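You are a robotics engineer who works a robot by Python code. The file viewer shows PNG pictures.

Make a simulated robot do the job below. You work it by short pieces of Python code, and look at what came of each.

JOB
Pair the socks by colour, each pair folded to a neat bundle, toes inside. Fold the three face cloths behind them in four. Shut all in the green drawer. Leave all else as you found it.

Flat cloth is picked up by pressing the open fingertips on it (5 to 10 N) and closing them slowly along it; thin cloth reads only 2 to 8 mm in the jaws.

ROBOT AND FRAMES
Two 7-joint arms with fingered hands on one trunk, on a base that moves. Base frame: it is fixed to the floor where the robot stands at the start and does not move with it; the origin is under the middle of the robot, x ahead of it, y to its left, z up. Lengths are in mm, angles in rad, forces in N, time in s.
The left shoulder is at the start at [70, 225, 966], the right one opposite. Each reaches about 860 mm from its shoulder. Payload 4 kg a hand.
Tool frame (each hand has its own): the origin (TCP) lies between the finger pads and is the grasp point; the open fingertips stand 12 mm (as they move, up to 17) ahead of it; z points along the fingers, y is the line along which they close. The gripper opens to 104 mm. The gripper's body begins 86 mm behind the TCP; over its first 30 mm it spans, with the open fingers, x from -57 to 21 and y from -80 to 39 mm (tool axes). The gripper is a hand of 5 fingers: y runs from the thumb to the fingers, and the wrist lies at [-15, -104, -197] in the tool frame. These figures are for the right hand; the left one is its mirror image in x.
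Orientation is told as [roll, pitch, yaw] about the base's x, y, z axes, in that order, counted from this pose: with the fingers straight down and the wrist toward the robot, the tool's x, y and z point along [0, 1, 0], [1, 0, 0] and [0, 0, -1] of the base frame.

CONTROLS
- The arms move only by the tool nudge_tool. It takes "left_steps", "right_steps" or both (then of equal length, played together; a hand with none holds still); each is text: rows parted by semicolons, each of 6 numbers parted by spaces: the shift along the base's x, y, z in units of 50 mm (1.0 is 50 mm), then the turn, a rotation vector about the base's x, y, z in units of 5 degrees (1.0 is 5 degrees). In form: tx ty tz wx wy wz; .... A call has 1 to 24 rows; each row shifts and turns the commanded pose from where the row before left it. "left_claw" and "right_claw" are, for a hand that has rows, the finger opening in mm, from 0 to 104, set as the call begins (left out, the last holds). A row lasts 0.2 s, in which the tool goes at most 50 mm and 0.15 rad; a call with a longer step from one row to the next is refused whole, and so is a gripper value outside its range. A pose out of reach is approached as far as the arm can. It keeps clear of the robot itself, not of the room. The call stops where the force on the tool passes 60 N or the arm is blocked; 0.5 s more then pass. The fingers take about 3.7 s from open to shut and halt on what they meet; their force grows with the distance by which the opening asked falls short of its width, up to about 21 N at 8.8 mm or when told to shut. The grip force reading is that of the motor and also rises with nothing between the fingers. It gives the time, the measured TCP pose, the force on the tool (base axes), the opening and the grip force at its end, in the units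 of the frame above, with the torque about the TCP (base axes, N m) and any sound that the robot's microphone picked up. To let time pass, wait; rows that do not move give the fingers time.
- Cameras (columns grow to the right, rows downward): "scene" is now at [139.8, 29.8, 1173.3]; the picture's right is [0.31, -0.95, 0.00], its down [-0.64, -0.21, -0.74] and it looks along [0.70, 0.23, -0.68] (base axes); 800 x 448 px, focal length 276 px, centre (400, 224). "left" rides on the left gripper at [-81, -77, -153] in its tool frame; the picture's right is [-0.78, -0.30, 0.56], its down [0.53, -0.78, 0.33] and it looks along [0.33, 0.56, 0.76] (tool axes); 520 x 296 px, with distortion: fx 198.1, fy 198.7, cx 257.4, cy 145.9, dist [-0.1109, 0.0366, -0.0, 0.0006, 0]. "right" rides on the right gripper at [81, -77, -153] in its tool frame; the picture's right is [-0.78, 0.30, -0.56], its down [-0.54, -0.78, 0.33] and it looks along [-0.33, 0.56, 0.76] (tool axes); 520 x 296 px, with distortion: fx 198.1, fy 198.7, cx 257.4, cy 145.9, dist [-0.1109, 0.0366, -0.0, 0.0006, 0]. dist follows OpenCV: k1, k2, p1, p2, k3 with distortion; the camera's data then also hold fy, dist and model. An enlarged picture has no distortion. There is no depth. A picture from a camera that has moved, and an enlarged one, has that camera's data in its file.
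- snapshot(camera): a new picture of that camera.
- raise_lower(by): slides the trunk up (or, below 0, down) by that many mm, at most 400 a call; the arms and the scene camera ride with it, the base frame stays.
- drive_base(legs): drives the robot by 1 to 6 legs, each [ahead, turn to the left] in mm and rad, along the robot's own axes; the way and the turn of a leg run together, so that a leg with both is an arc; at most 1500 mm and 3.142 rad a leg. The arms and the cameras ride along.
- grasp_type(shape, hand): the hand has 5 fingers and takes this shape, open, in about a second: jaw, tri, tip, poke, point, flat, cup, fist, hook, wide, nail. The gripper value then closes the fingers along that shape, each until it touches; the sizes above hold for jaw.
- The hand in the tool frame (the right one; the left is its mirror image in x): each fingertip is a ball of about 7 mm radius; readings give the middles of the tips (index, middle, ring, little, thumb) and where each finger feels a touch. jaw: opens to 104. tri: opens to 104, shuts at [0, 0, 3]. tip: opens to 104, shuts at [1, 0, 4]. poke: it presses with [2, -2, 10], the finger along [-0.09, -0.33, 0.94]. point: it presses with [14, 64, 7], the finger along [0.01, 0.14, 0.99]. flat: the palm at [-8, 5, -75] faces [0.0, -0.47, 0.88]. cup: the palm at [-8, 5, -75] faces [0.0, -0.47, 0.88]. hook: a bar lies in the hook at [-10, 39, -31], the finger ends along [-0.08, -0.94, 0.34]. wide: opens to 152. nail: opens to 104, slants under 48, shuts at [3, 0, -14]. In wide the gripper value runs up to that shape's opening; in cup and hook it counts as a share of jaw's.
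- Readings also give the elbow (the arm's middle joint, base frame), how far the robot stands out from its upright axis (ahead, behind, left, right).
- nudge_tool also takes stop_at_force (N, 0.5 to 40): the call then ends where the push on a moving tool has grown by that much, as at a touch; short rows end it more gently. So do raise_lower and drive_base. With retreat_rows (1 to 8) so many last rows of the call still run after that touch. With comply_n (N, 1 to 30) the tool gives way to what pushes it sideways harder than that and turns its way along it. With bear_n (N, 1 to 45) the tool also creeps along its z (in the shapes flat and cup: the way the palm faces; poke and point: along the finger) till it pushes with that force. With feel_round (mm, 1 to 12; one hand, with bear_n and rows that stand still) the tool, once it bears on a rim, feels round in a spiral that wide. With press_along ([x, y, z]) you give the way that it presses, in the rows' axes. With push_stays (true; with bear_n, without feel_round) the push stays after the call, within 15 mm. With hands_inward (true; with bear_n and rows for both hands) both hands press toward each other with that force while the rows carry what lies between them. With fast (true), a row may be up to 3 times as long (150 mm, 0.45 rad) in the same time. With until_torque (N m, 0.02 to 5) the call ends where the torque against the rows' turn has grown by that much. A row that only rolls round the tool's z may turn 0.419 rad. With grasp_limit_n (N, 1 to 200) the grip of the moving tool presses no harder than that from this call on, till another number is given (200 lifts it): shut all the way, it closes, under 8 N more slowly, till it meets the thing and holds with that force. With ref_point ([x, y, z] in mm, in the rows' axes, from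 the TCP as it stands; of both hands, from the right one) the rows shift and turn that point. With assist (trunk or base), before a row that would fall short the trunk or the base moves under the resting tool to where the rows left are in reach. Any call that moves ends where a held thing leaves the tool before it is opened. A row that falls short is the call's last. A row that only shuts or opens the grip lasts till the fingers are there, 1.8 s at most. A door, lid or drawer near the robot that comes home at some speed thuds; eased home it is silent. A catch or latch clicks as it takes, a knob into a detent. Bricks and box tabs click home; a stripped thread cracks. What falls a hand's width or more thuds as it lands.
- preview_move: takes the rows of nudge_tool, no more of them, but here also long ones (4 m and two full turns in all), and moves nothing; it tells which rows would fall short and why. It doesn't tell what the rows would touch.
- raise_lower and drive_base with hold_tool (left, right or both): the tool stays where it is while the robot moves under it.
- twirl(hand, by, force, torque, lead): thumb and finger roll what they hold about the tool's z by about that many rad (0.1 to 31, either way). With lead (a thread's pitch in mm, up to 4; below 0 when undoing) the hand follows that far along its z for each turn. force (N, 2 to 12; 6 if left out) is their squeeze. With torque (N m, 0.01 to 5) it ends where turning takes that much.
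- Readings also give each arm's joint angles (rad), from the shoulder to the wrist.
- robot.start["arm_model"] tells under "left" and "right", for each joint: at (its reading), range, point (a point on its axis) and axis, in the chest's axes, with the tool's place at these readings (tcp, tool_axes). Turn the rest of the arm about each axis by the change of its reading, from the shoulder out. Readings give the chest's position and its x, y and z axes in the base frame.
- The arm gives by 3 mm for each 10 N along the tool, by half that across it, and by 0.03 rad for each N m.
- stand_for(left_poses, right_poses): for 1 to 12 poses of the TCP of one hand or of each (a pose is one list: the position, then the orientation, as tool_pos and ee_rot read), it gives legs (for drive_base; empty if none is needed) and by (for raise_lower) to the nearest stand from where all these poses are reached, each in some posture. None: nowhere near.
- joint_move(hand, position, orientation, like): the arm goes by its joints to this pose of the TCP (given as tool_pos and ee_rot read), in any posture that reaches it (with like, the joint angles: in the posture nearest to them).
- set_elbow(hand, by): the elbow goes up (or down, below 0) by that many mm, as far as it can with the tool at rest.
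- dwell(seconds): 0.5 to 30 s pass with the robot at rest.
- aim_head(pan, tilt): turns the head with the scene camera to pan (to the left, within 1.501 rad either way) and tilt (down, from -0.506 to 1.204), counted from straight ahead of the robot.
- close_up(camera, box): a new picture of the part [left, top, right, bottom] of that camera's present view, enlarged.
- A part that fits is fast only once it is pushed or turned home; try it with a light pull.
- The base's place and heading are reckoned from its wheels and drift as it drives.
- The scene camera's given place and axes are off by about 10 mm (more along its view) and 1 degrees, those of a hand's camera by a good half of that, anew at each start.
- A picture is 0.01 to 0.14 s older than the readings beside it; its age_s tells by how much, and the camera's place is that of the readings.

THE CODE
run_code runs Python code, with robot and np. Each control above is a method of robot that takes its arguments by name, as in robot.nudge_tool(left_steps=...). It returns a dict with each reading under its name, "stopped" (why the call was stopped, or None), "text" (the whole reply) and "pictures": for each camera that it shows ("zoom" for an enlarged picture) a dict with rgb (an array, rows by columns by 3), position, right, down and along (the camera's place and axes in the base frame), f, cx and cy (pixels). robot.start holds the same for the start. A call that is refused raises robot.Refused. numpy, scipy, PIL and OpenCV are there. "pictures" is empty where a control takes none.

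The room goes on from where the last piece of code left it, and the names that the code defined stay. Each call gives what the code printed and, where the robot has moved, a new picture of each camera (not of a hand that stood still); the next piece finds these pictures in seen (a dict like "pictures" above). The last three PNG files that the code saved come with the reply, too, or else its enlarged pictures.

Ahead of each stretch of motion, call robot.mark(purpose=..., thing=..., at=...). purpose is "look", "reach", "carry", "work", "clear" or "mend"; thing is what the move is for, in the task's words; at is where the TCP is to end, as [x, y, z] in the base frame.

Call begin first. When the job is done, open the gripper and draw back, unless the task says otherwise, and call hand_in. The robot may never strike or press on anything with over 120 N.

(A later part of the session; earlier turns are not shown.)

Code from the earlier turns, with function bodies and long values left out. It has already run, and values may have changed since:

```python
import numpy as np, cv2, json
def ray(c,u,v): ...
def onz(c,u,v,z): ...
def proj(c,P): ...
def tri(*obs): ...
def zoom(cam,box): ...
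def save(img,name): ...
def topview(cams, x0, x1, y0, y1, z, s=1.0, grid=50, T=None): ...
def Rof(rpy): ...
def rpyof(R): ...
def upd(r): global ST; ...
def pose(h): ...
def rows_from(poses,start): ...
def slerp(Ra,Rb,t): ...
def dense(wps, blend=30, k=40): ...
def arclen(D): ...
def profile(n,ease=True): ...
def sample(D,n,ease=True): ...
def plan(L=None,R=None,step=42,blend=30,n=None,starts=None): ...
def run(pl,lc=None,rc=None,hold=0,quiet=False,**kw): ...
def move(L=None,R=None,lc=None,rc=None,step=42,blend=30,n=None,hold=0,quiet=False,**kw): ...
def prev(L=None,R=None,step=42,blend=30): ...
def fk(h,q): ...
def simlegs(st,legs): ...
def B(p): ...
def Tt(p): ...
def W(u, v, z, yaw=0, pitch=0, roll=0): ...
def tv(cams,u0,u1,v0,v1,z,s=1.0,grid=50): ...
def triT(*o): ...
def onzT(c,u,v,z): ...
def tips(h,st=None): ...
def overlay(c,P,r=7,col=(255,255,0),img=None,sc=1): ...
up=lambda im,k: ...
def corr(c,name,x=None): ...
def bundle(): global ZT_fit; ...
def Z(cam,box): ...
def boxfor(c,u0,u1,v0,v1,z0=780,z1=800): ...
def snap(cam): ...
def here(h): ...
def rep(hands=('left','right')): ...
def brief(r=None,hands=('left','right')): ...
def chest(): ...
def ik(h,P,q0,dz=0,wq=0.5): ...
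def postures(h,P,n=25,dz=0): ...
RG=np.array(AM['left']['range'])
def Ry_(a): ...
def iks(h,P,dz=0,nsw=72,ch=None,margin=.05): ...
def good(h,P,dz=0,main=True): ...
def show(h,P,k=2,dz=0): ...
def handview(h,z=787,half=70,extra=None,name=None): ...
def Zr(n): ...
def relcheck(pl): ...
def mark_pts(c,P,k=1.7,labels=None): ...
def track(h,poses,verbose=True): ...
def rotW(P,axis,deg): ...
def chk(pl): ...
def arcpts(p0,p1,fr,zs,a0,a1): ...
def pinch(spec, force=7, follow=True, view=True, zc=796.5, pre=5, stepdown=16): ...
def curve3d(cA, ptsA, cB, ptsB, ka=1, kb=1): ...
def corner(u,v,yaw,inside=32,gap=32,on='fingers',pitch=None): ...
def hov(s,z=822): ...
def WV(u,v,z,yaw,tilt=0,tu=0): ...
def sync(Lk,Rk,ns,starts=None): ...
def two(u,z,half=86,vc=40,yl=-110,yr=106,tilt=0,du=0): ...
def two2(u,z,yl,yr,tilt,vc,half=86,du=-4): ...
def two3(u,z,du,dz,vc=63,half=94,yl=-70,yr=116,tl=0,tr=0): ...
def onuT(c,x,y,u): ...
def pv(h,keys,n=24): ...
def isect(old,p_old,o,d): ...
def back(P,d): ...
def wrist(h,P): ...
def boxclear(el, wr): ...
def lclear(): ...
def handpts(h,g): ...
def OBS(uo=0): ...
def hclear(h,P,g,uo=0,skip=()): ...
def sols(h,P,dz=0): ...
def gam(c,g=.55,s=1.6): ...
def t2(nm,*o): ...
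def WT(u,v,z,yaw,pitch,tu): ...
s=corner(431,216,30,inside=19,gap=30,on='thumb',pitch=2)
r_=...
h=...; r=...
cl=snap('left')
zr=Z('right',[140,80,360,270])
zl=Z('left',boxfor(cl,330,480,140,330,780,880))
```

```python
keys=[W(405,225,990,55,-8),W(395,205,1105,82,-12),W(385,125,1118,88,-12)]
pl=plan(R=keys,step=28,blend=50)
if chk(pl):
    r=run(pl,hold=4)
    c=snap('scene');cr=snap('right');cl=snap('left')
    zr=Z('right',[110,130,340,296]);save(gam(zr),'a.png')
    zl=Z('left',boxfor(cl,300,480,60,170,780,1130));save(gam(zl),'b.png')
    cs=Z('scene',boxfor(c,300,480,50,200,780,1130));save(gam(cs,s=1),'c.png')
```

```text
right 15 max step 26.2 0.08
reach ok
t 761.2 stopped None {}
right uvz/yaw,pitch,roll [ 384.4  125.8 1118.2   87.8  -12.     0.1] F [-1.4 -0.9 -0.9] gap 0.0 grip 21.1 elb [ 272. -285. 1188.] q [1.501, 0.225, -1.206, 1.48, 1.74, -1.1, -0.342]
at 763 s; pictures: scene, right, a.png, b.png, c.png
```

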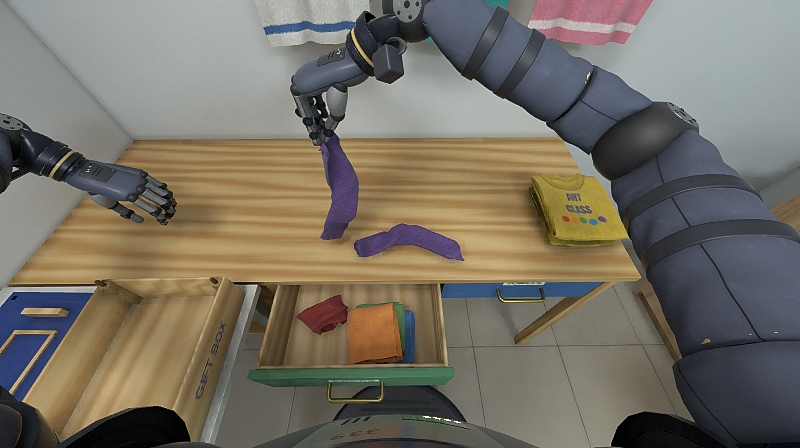

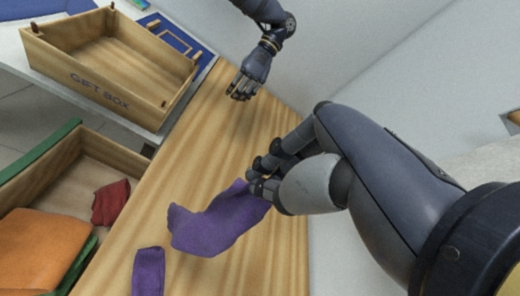

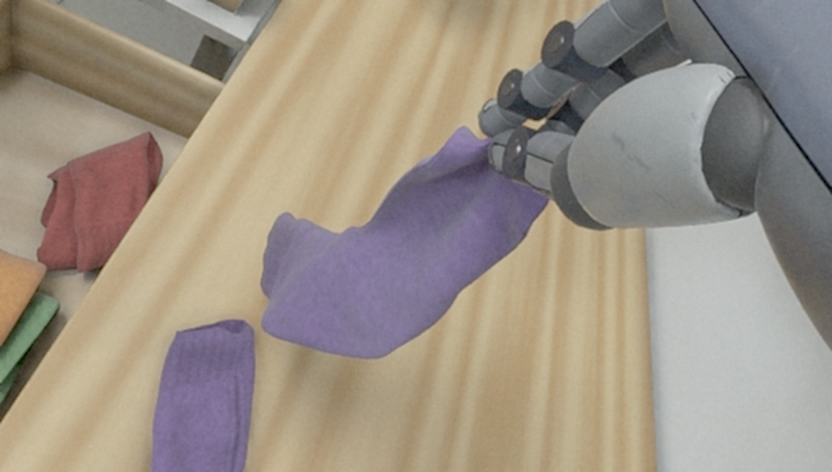

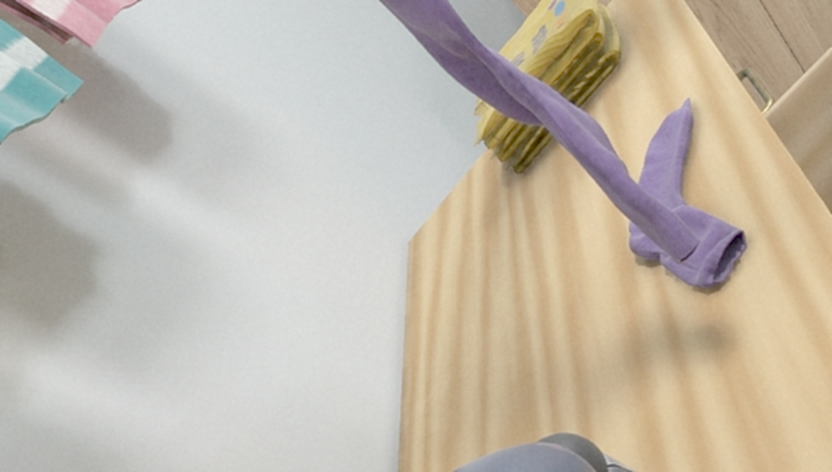

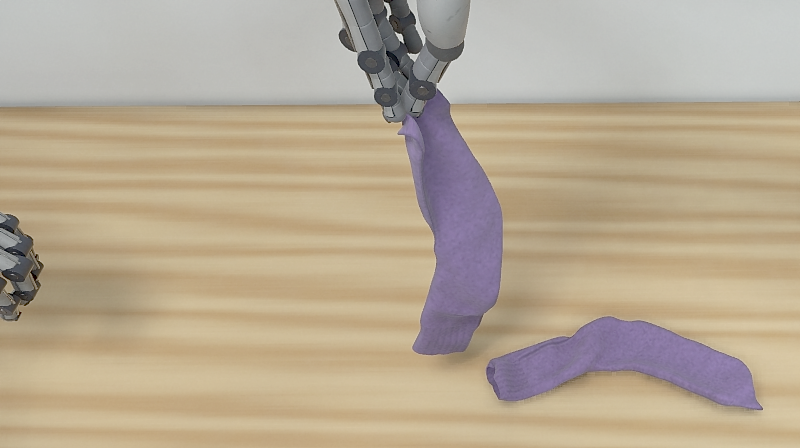

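```python
t2('cuff left',(zr,287,213),(cs,413,350),(zl,684,260))
t2('cuff right',(zr,263,292),(cs,466,350),(zl,700,238))
t2('heel',(zr,385,357),(cs,502,212),(zl,535,124))
t2('bulge',(zr,262,328),(cs,495,305),(zl,610,148))
t2('instep',(zr,365,227),(cs,436,245))
cb_=Z('scene',boxfor(c,320,470,-180,130,780,810));save(tv([cb_],310,480,-190,140,788,s=2.6,grid=25),'c.png')
t2('B cuff near',(zl,745,235),(cs,500,398),(zr,177,333));t2('B cuff far',(zl,712,290),(cs,490,361),(zr,250,323))
```

```text
cuff left [374.9 178.  843.9] [2.8, 3.2, 5.6]
cuff right [378.8 129.3 826.1] [5.3, 4.0, 7.7]
heel [426.   86.2 948.1] [6.6, 18.3, 24.5]
bulge [381.   94.4 895.5] [3.2, 4.1, 1.8]
instep [389.7 135.4 973.7] [1.2, 1.2]
B cuff near [350.5  98.9 784.4] [0.6, 2.3, 2.2]
B cuff far [395.5 116.1 780. ] [1.3, 3.0, 2.0]
at 766 s; pictures: c.png
```

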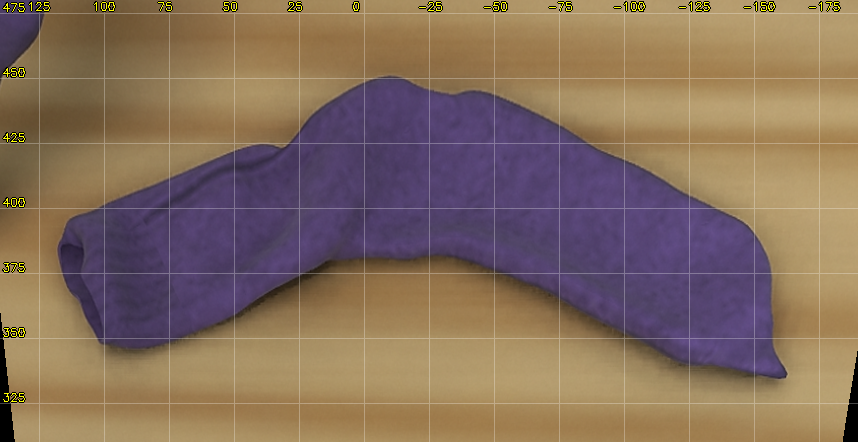

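```python
def keysA(y,p): return [W(402,104,1108,y,p),W(402,98,1078,y,p),W(405,70,1050,y,p),W(408,-20,955,y-5,p),W(390,-110,862,y-25,-10),W(368,-160,812,y-45,-15)]
for y,p in[(150,0),(150,-10),(150,10),(140,-5)]: print(y,p,pv('right',keysA(y,p)))
c=snap('scene');cs=Z('scene',boxfor(c,300,480,50,200,780,1130))
```

```text
150 0 ok
150 -10 [ 402.  100. 1090.] right hand would fall short: row 11 (row 11: joint 6 at its end (1 is at the shoulder); short by 12.0 mm and 0.035 rad; another posture of the arm reaches the last pose; with assist the robot looks for a place from which the rows 
150 10 ok
140 -5 ok
at 766 s; pictures: scene, 1399_zoom.png
```

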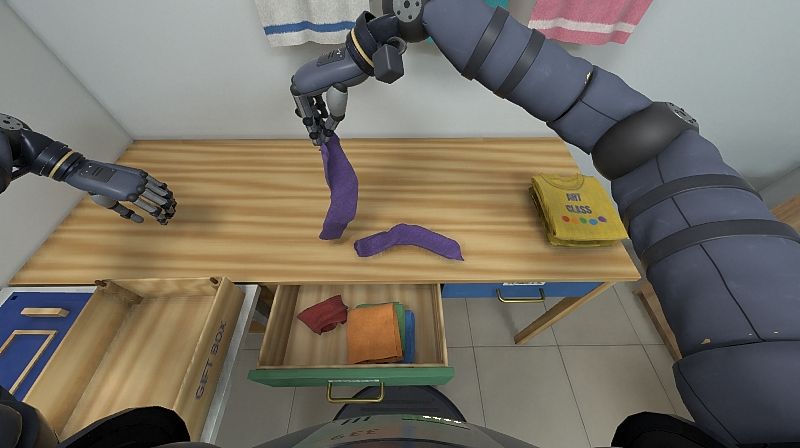

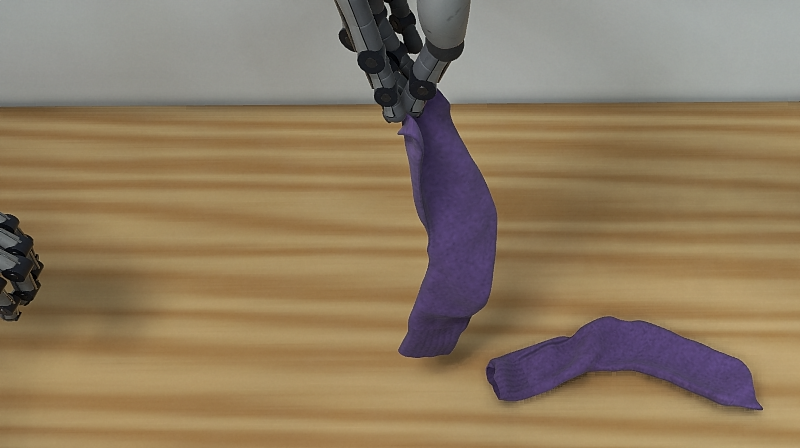

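```python
robot.mark(purpose='mend',thing='second purple sock',at=list(B([368,-160,812])))
pl=plan(R=[W(400,105,1110,148,2)],n=14)
if chk(pl):
    r=run(pl,hold=4)
    c=snap('scene');cr=snap('right');cl=snap('left')
    zr=Z('right',[110,130,340,296]);save(gam(zr),'a.png')
    zl=Z('left',boxfor(cl,300,480,60,170,780,1130));save(gam(zl),'b.png')
    cs=Z('scene',boxfor(c,300,480,50,200,780,1130));save(gam(cs,s=1),'c.png')
```

```text
right 14 max step 2.1 0.084
reach ok
t 769.2 stopped None {}
right uvz/yaw,pitch,roll [ 400.1  105.6 1110.7  147.9    2.1    0.1] F [-1.3  0.1 -0.3] gap 0.0 grip 21.0 elb [ 261. -135. 1254.] q [1.724, -0.229, -1.415, 0.562, 2.171, -1.855, -1.644]
at 769 s; pictures: scene, right, a.png, b.png, c.png
```

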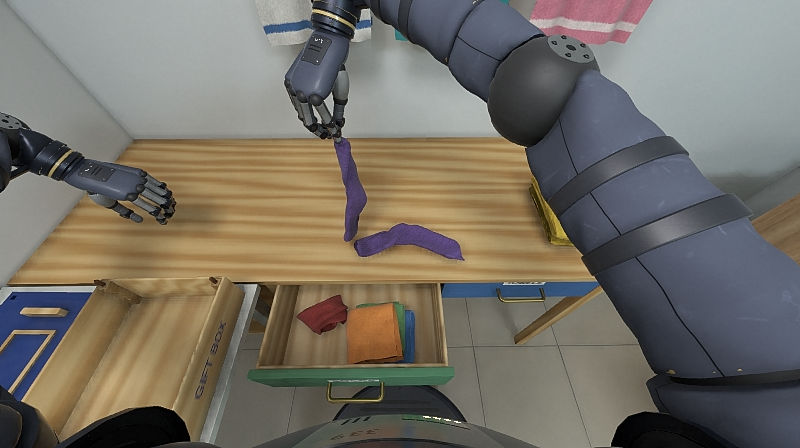

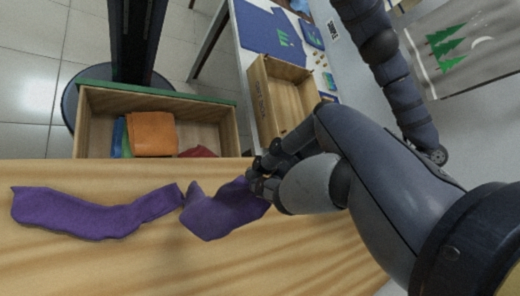

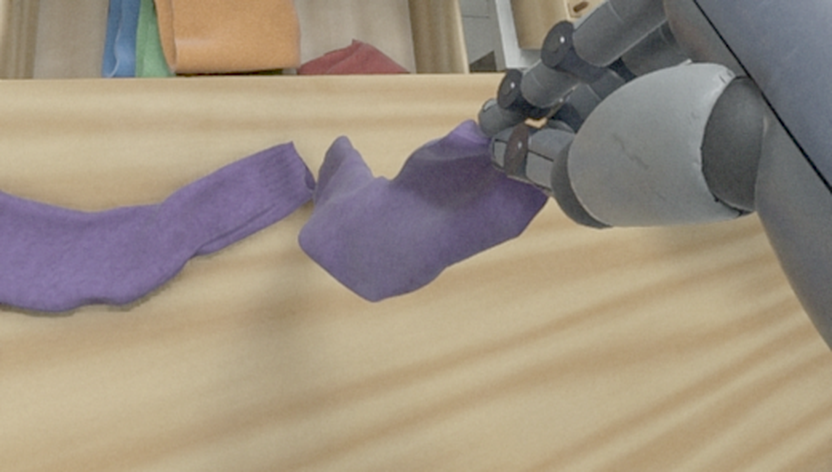

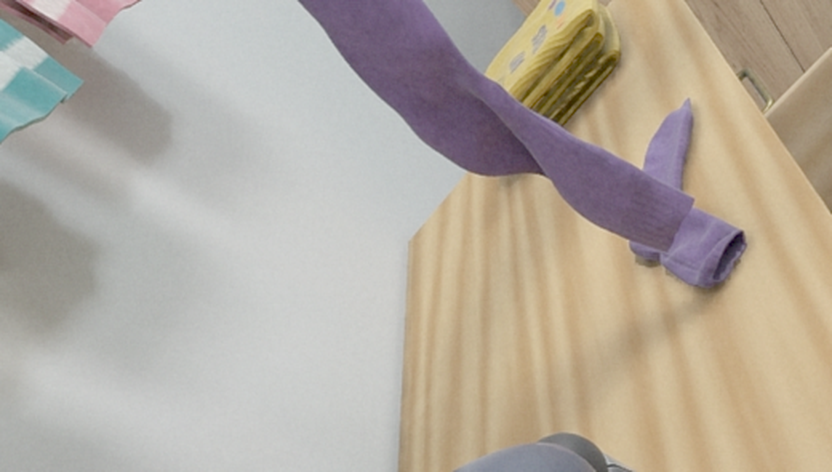

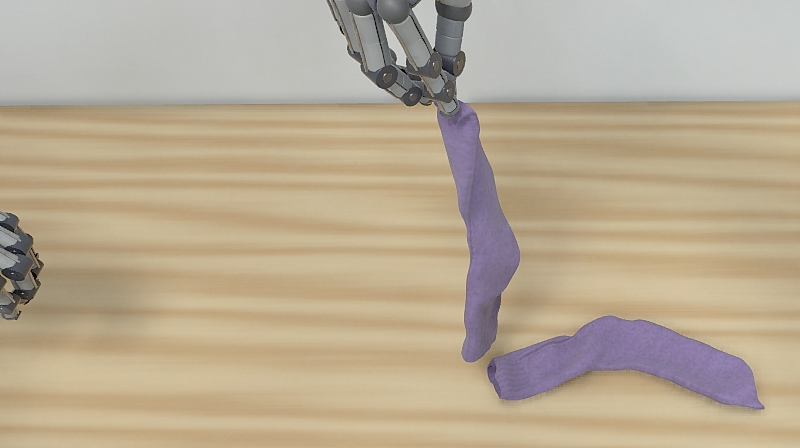

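```python
t2('cuff near',(zr,342,137),(cs,470,360),(zl,694,199));t2('cuff far',(zl,666,251),(cs,495,343));t2('heel',(zr,375,300),(zl,490,175));t2('bulge',(zr,300,240),(cs,519,260))
print(pv('right',[W(402,102,1078,148,2),W(402,72,1050,148,2),W(405,-20,955,145,0),W(388,-110,862,125,-10),W(368,-160,815,105,-15)]))
```

```text
cuff near [356.9 123.9 844.7] [1.2, 1.2, 0.8]
cuff far [398.3 106.2 819.8] [3.5, 3.5]
heel [455.6 106.2 939.8] [8.7, 8.7]
bulge [425.3  75.6 910.8] [0.1, 0.1]
ok
at 769 s; pictures: scene
```

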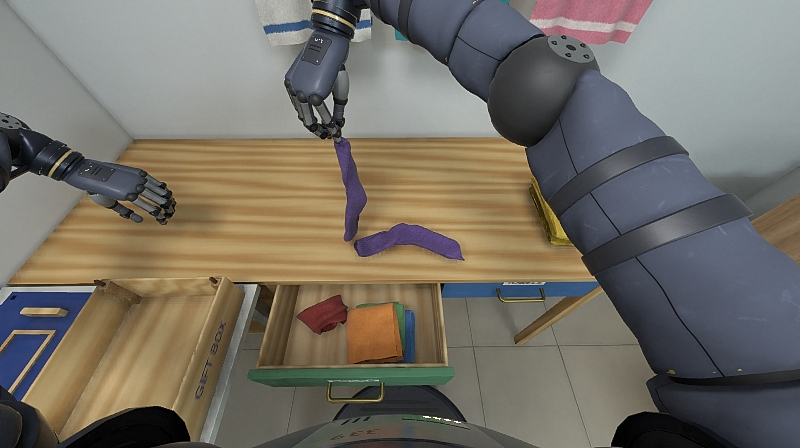

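```python
pl=plan(R=[W(397,110,1082,148,2),W(398,84,1056,148,2),W(401,-10,955,145,0)],step=17,blend=12)
if chk(pl):
    r=run(pl)
    c=snap('scene');cr=snap('right');cl=snap('left')
    zr=Z('right',[130,120,400,296]);save(gam(zr),'a.png')
    zl=Z('left',boxfor(cl,330,480,-100,140,780,960));save(gam(zl),'b.png')
    cs=Z('scene',boxfor(c,320,480,-180,150,780,960));save(gam(cs,s=1),'c.png')
```

```text
right 14 max step 15.9 0.007
reach ok
t 772.3 stopped None {}
right uvz/yaw,pitch,roll [401.1  -9.9 954.2 145.4  -0.3  -0.2] F [-0.4 -0.2  0.3] gap 0.0 grip 21.0 elb [ 272. -274. 1165.] q [1.454, 0.194, -1.522, 1.04, 2.103, -1.621, -1.703]
at 774 s; pictures: scene, right, a.png, b.png, c.png
```

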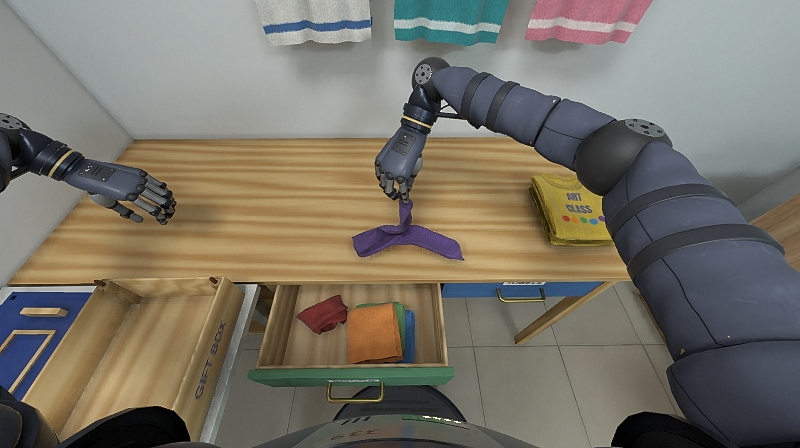

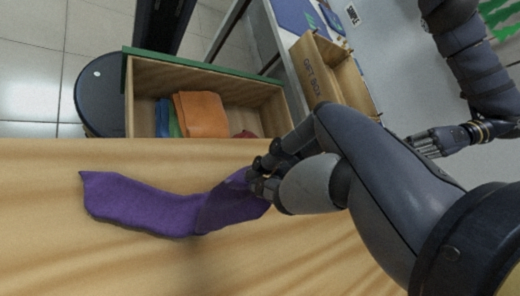

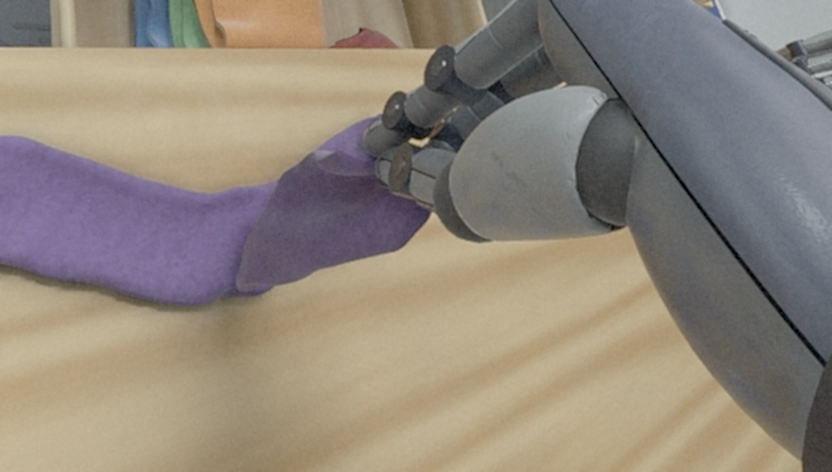

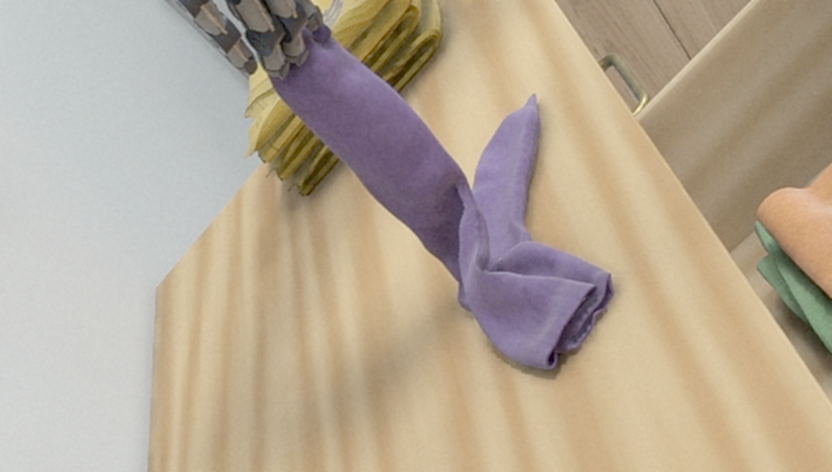

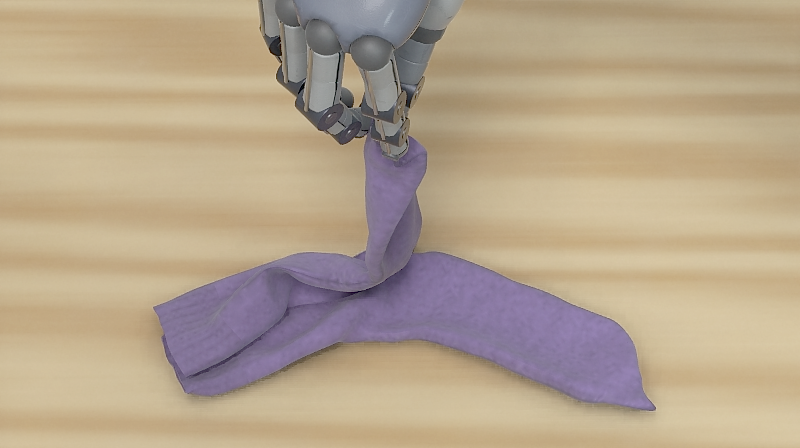

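```python
pl=plan(R=[W(380,-70,905,132,-5),W(365,-122,852,118,-10),W(360,-146,822,108,-14)],step=15,blend=12)
if chk(pl):
    r=run(pl)
    c=snap('scene');cr=snap('right');cl=snap('left')
    zr=Z('right',[150,60,400,260]);save(gam(zr),'a.png')
    zl=Z('left',boxfor(cl,330,480,-180,140,780,860));save(gam(zl),'b.png')
    cs=Z('scene',boxfor(c,320,480,-190,150,780,860));save(gam(cs,s=1),'c.png')
```

```text
right 17 max step 14.3 0.044
reach ok
t 781.0 stopped None {}
right uvz/yaw,pitch,roll [ 359.9 -146.1  821.9  107.6  -13.7    0. ] F [-1.  -0.2  0.5] gap 0.0 grip 21.3 elb [ 169. -441. 1085.] q [1.079, 0.757, -1.463, 1.37, 2.204, -1.141, -1.611]
at 781 s; pictures: scene, right, a.png, b.png, c.png
```

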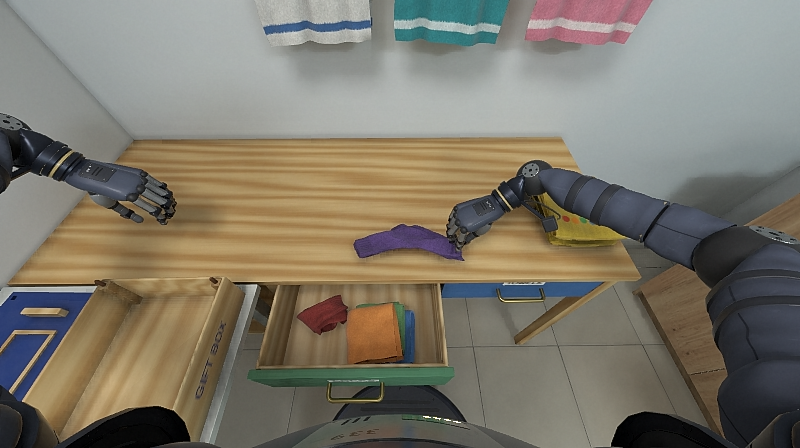

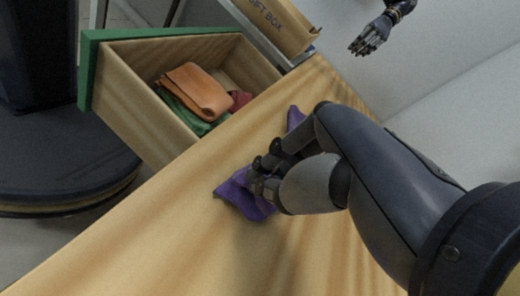

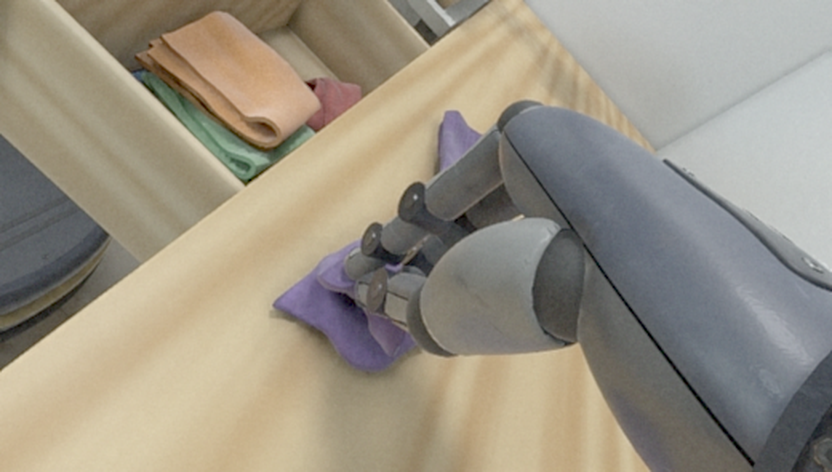

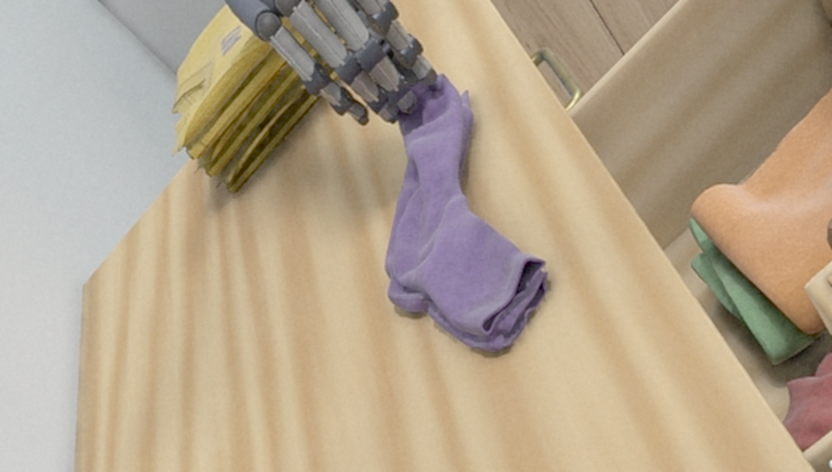

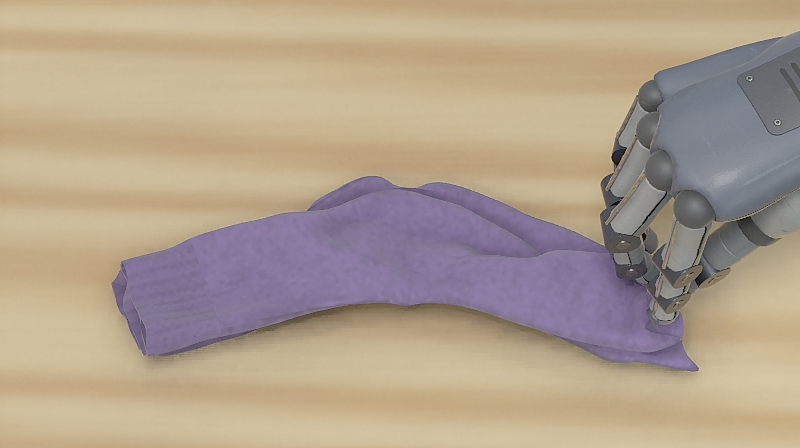

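```python
r=move(R=[W(366,-151,806,100,-14)],n=4)
r=move(R=[W(366,-158,812,92,-10),W(366,-163,832,80,-4)],rc=40,n=9)
c=snap('scene');cr=snap('right');cl=snap('left')
im,zz=handview('right',half=60);save(gam(dict(rgb=np.array(im)),s=1),'a.png')
zl=Z('left',boxfor(cl,330,480,-180,140,780,860));save(gam(zl),'b.png')
cs=Z('scene',boxfor(c,320,480,-190,150,780,830));save(tv([cs],310,480,-200,140,792,s=2.6,grid=25),'c.png')
```

```text
t 782.0 stopped None {}
right uvz/yaw,pitch,roll [ 366.1 -150.5  806.6  100.2  -14.2    0. ] F [-1.5 -0.2  1. ] gap 0.0 grip 20.9 elb [ 159. -447. 1081.] q [1.049, 0.787, -1.477, 1.381, 2.225, -1.025, -1.578]
t 784.2 stopped None {}
right uvz/yaw,pitch,roll [ 365.4 -162.8  831.4   79.9   -4.3   -0.1] F [-0.  -0.9 -0.8] gap 39.3 grip 0.0 elb [ 143. -480. 1126.] q [1.211, 0.929, -1.648, 1.695, 1.902, -0.702, -0.948]
at 784 s; pictures: scene, right, a.png, b.png, c.png
```

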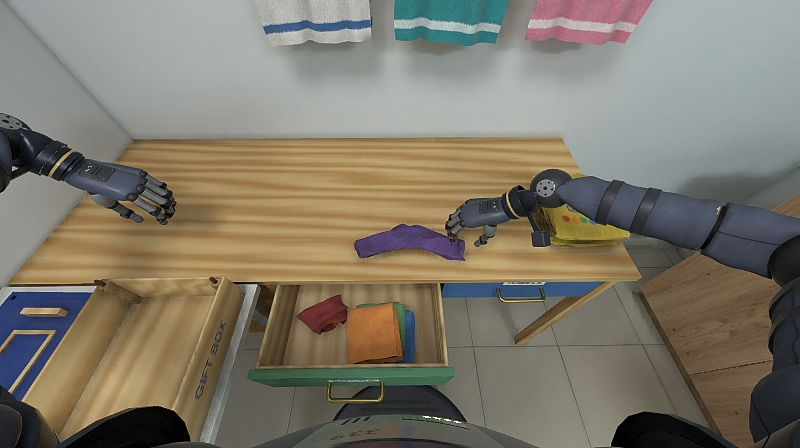

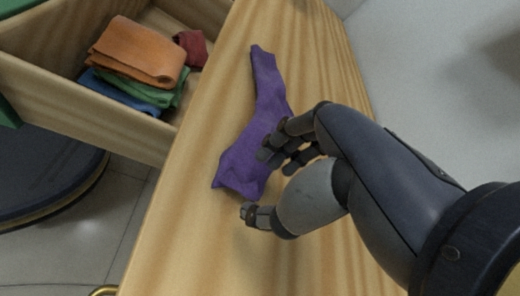

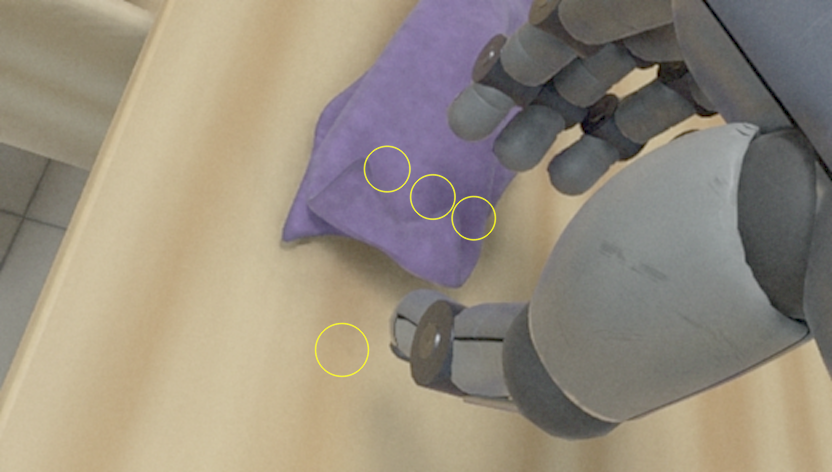

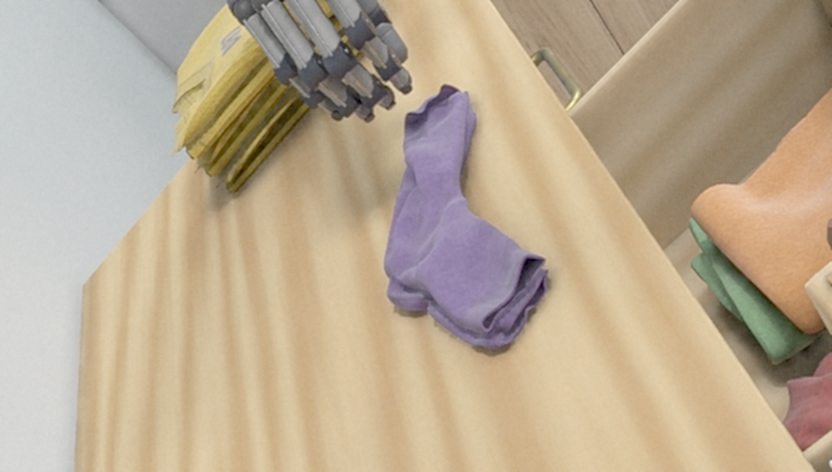

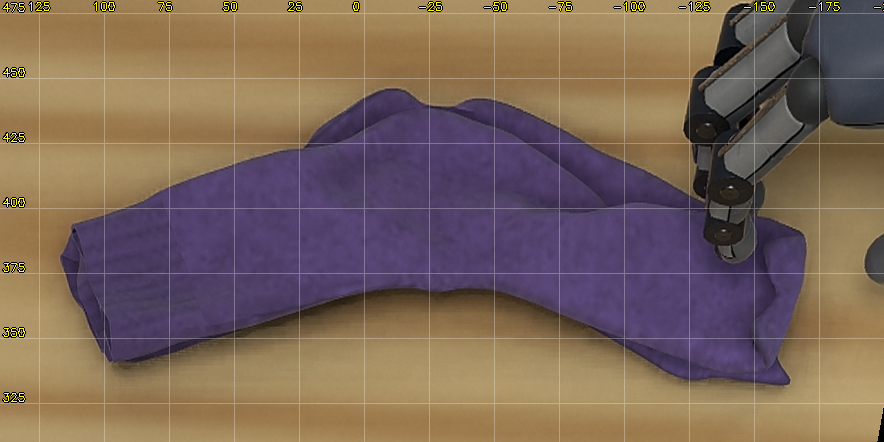

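```python
robot.mark(purpose='work',thing='purple socks, toes',at=list(B([400,-8,815])))
s=corner(358,-157,78,inside=30,gap=39);print(s)
pinch({'right':s},view=False,pre=4,zc=799)
h=here('right');print(h)
r=move(R=[W(h[0]+4,h[1]+16,845,80,0)],step=14)
c=snap('scene');cr=snap('right');cl=snap('left')
zr=Z('right',[160,90,360,260]);save(gam(zr),'a.png')
zl=Z('left',boxfor(cl,330,480,-180,140,780,860));save(gam(zl),'b.png')
cs=Z('scene',boxfor(c,320,480,-190,150,780,860));save(gam(cs,s=1),'c.png')
```

```text
{'u': 358.62373507245326, 'v': -154.0655571977986, 'yaw': 78, 'pitch': -2.5, 'gap': 39, 'on': 'fingers'}
t 786.6 stopped None {'right_touch': [None, None, None, None, [4.3, -32.4, 11.3]]}
right uvz/yaw,pitch,roll [ 359.3 -153.9  793.8   78.1   -2.8   -0.1] F [-0.8 -1.8  5.4] gap 37.4 grip 0.1 elb [ 150. -470. 1110.] q [1.161, 0.881, -1.684, 1.667, 1.812, -0.627, -0.88]
t 788.8 stopped None {}
right uvz/yaw,pitch,roll [ 363.2 -136.   793.8   78.1   -2.4    0.1] F [-2.2 -2.   7.2] gap 0.0 grip 21.1 elb [ 161. -459. 1108.] q [1.171, 0.834, -1.691, 1.656, 1.773, -0.623, -0.817]
right [[5.8, 2.4, 4.8], [-11.0, 1.2, 2.7], [-27.3, 0.5, 0.1], [-43.2, 2.1, -12.3], [0.8, -12.4, 3.4]] idx-thumb 15.7 mid-thumb 18.0
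[ 363.2 -136.   793.8   78.1   -2.4    0.1]
t 790.5 stopped None {}
right uvz/yaw,pitch,roll [ 366.9 -121.2  841.4   80.     0.2    0.1] F [-1.5  0.2 -1.5] gap 0.0 grip 20.8 elb [ 174. -454. 1131.] q [1.279, 0.815, -1.682, 1.723, 1.719, -0.737, -0.677]
at 793 s; pictures: scene, right, a.png, b.png, c.png
```

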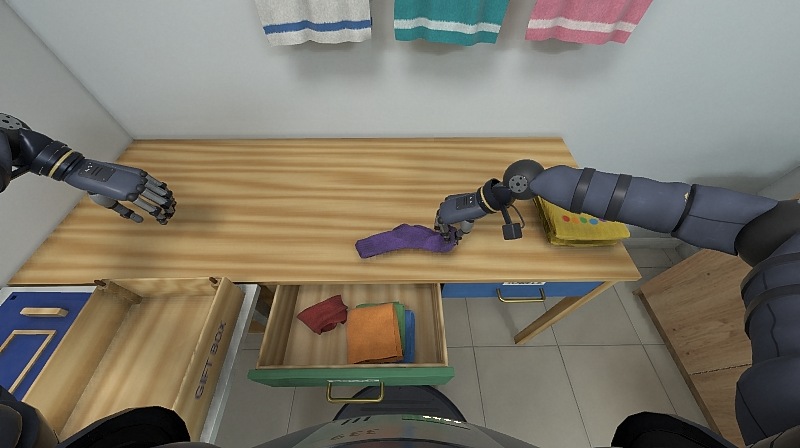

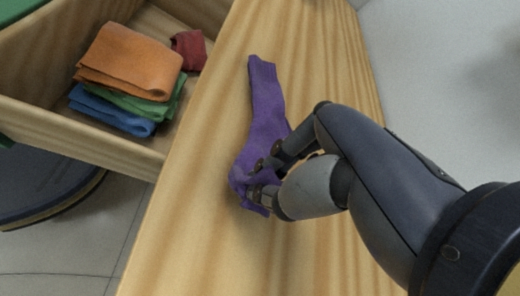

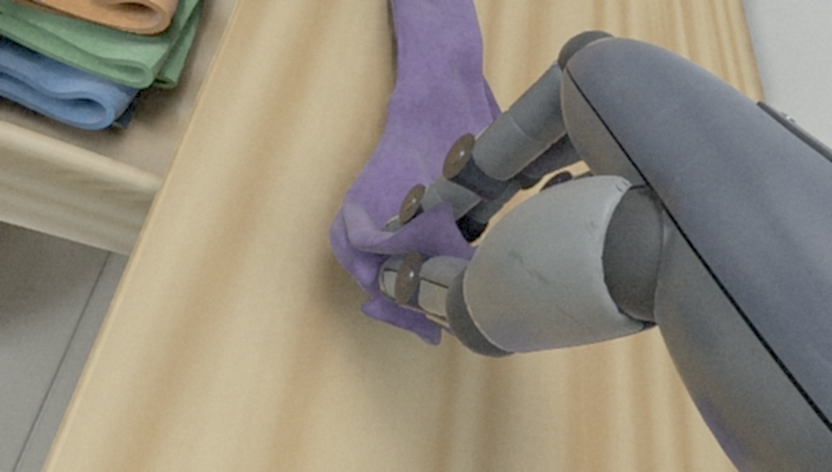

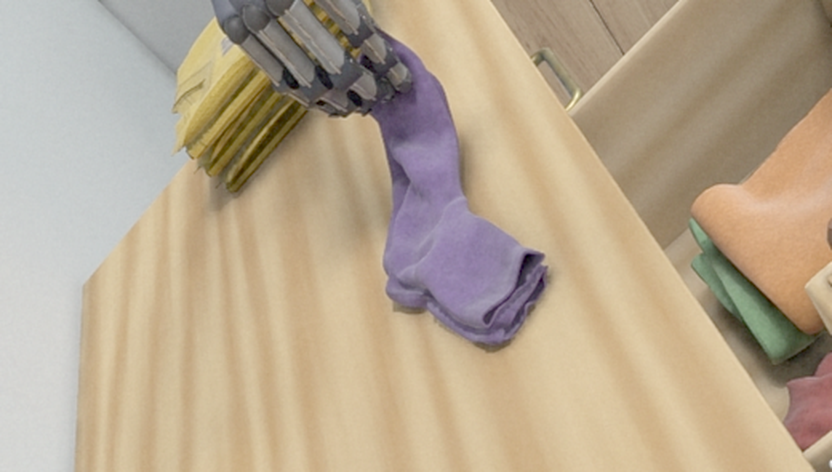

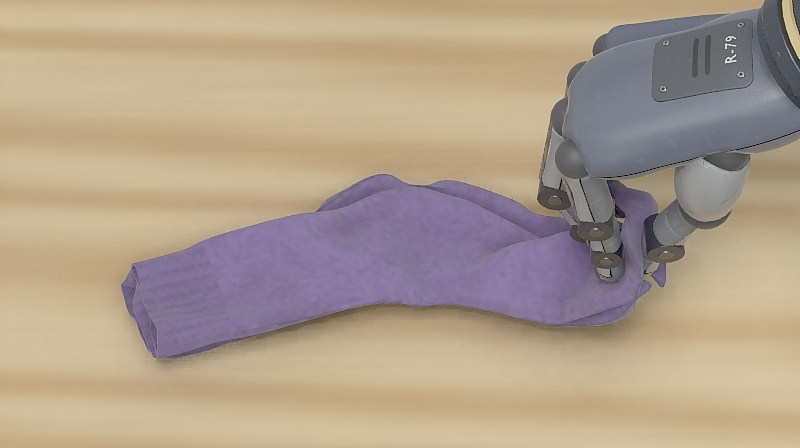

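```python
t2('B toe',(zr,437,342),(cs,662,285));t2('B toe2',(zr,362,308),(cs,647,290));t2('A toe',(zr,450,205),(cs,652,200))
zs=Z('scene',[425,212,475,262]);save(gam(zs,s=1),'c.png')
```

```text
B toe [ 372.4 -145.6  829. ] [14.1, 14.1]
B toe2 [ 365.8 -138.3  810.3] [0.9, 0.9]
A toe [ 351.6 -125.5  891.9] [6.7, 6.7]
at 795 s; pictures: c.png
```

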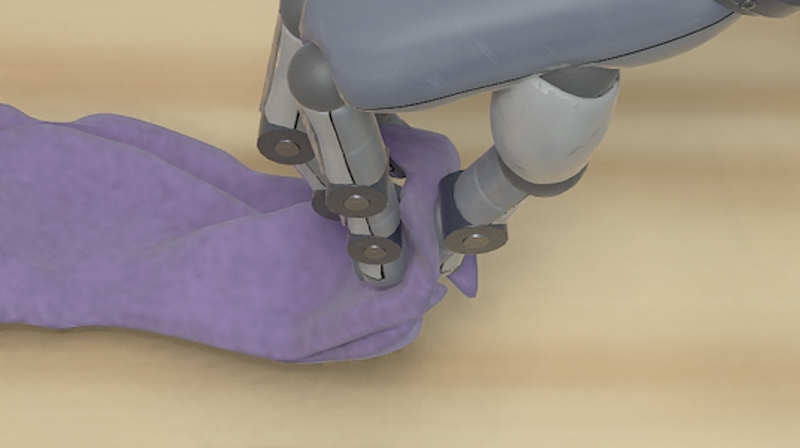

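```python
pl=plan(R=[W(372,-100,856,80,5),W(385,-66,860,84,13),W(396,-38,844,88,24),W(399,-26,824,88,30)],step=13,blend=12)
if chk(pl):
    r=run(pl)
    c=snap('scene');cr=snap('right');cl=snap('left')
    zr=Z('right',[160,90,400,290]);save(gam(zr),'a.png')
    zl=Z('left',boxfor(cl,330,480,-120,140,780,860));save(gam(zl),'b.png')
    cs=Z('scene',boxfor(c,320,480,-130,150,780,860));save(gam(cs,s=1),'c.png')
```

```text
right 16 max step 11.6 0.037
reach ok
t 801.3 stopped None {}
right uvz/yaw,pitch,roll [398.2 -26.2 823.7  87.9  29.8  -0. ] F [-1.8 -1.5 -1.1] gap 0.0 grip 20.8 elb [ 271. -274. 1152.] q [1.438, 0.195, -1.868, 1.309, 1.58, -1.112, -0.428]
at 803 s; pictures: scene, right, a.png, b.png, c.png
```

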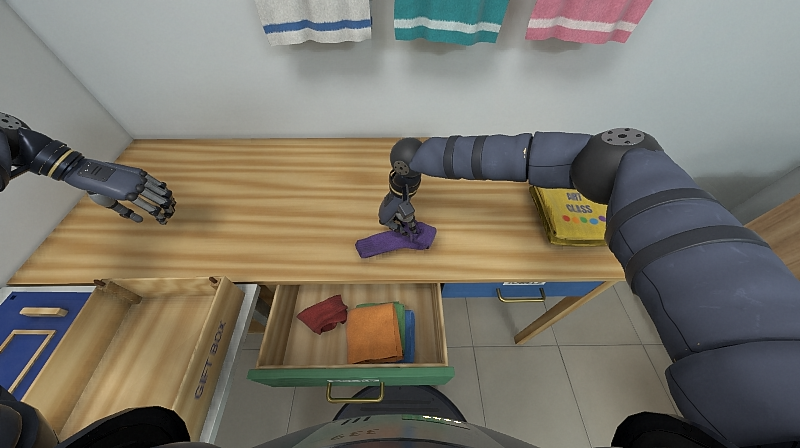

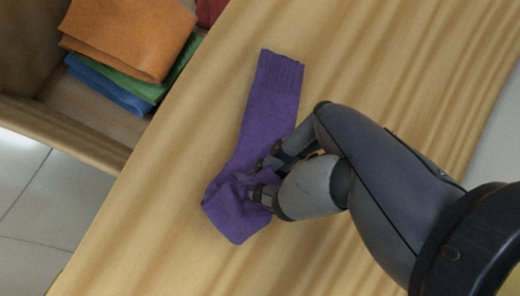

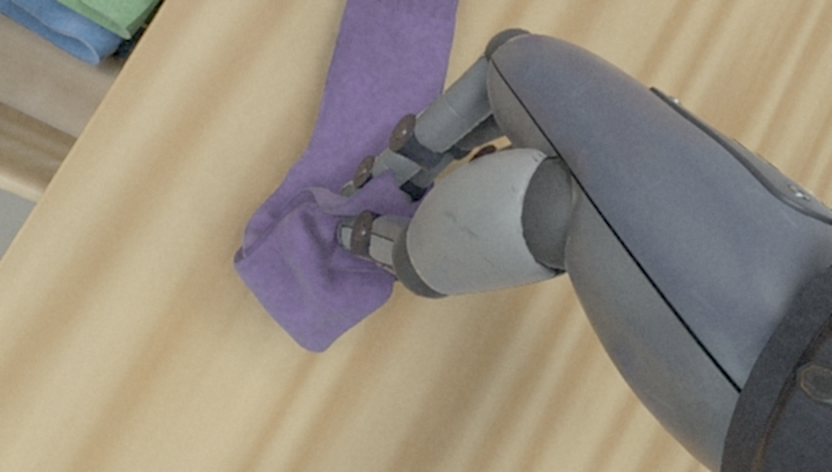

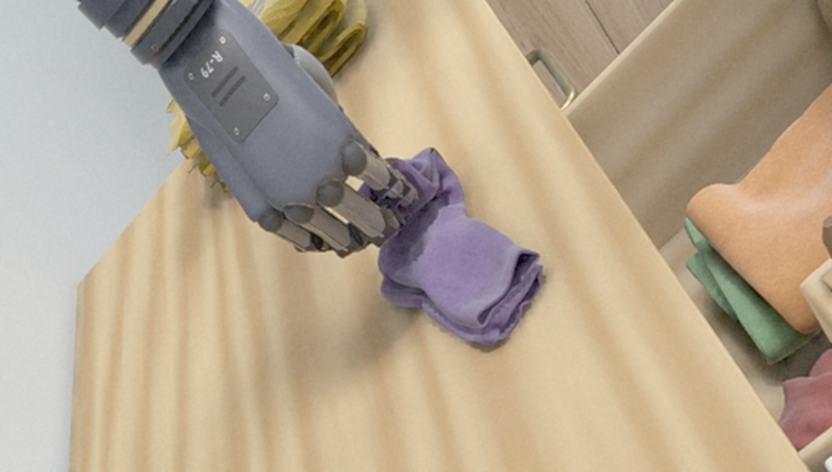

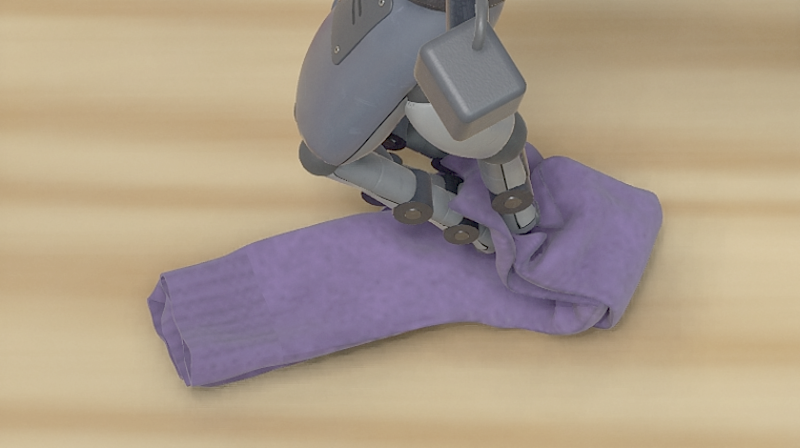

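```python
robot.mark(purpose='clear',thing='purple socks, toes',at=list(B([390,45,880])))
r=move(R=[W(398,-20,821,90,31)],rc=26,n=6)
r=move(R=[W(394,8,826,92,31),W(390,38,850,92,28),W(388,42,885,90,18)],step=12,blend=12)
c=snap('scene');cr=snap('right');cl=snap('left')
zr=Z('right',[160,130,360,296]);save(gam(zr),'a.png')
zl=Z('left',boxfor(cl,330,480,-120,140,780,860));save(gam(zl),'b.png')
cs=Z('scene',boxfor(c,320,480,-130,150,780,860));save(gam(cs,s=1),'c.png')
```

```text
t 805.0 stopped None {}
right uvz/yaw,pitch,roll [399.  -20.5 821.   89.8  30.9   0.1] F [-2.4 -1.8  0.1] gap 26.4 grip 0.2 elb [ 271. -263. 1150.] q [1.433, 0.162, -1.871, 1.278, 1.58, -1.129, -0.457]
t 807.9 stopped None {}
right uvz/yaw,pitch,roll [388.1  42.6 885.2  90.2  18.1  -0.2] F [-0.9 -1.1 -1.5] gap 26.6 grip 0.1 elb [ 272. -271. 1166.] q [1.47, 0.187, -1.731, 1.382, 1.639, -1.072, -0.426]
at 808 s; pictures: scene, right, a.png, b.png, c.png
```

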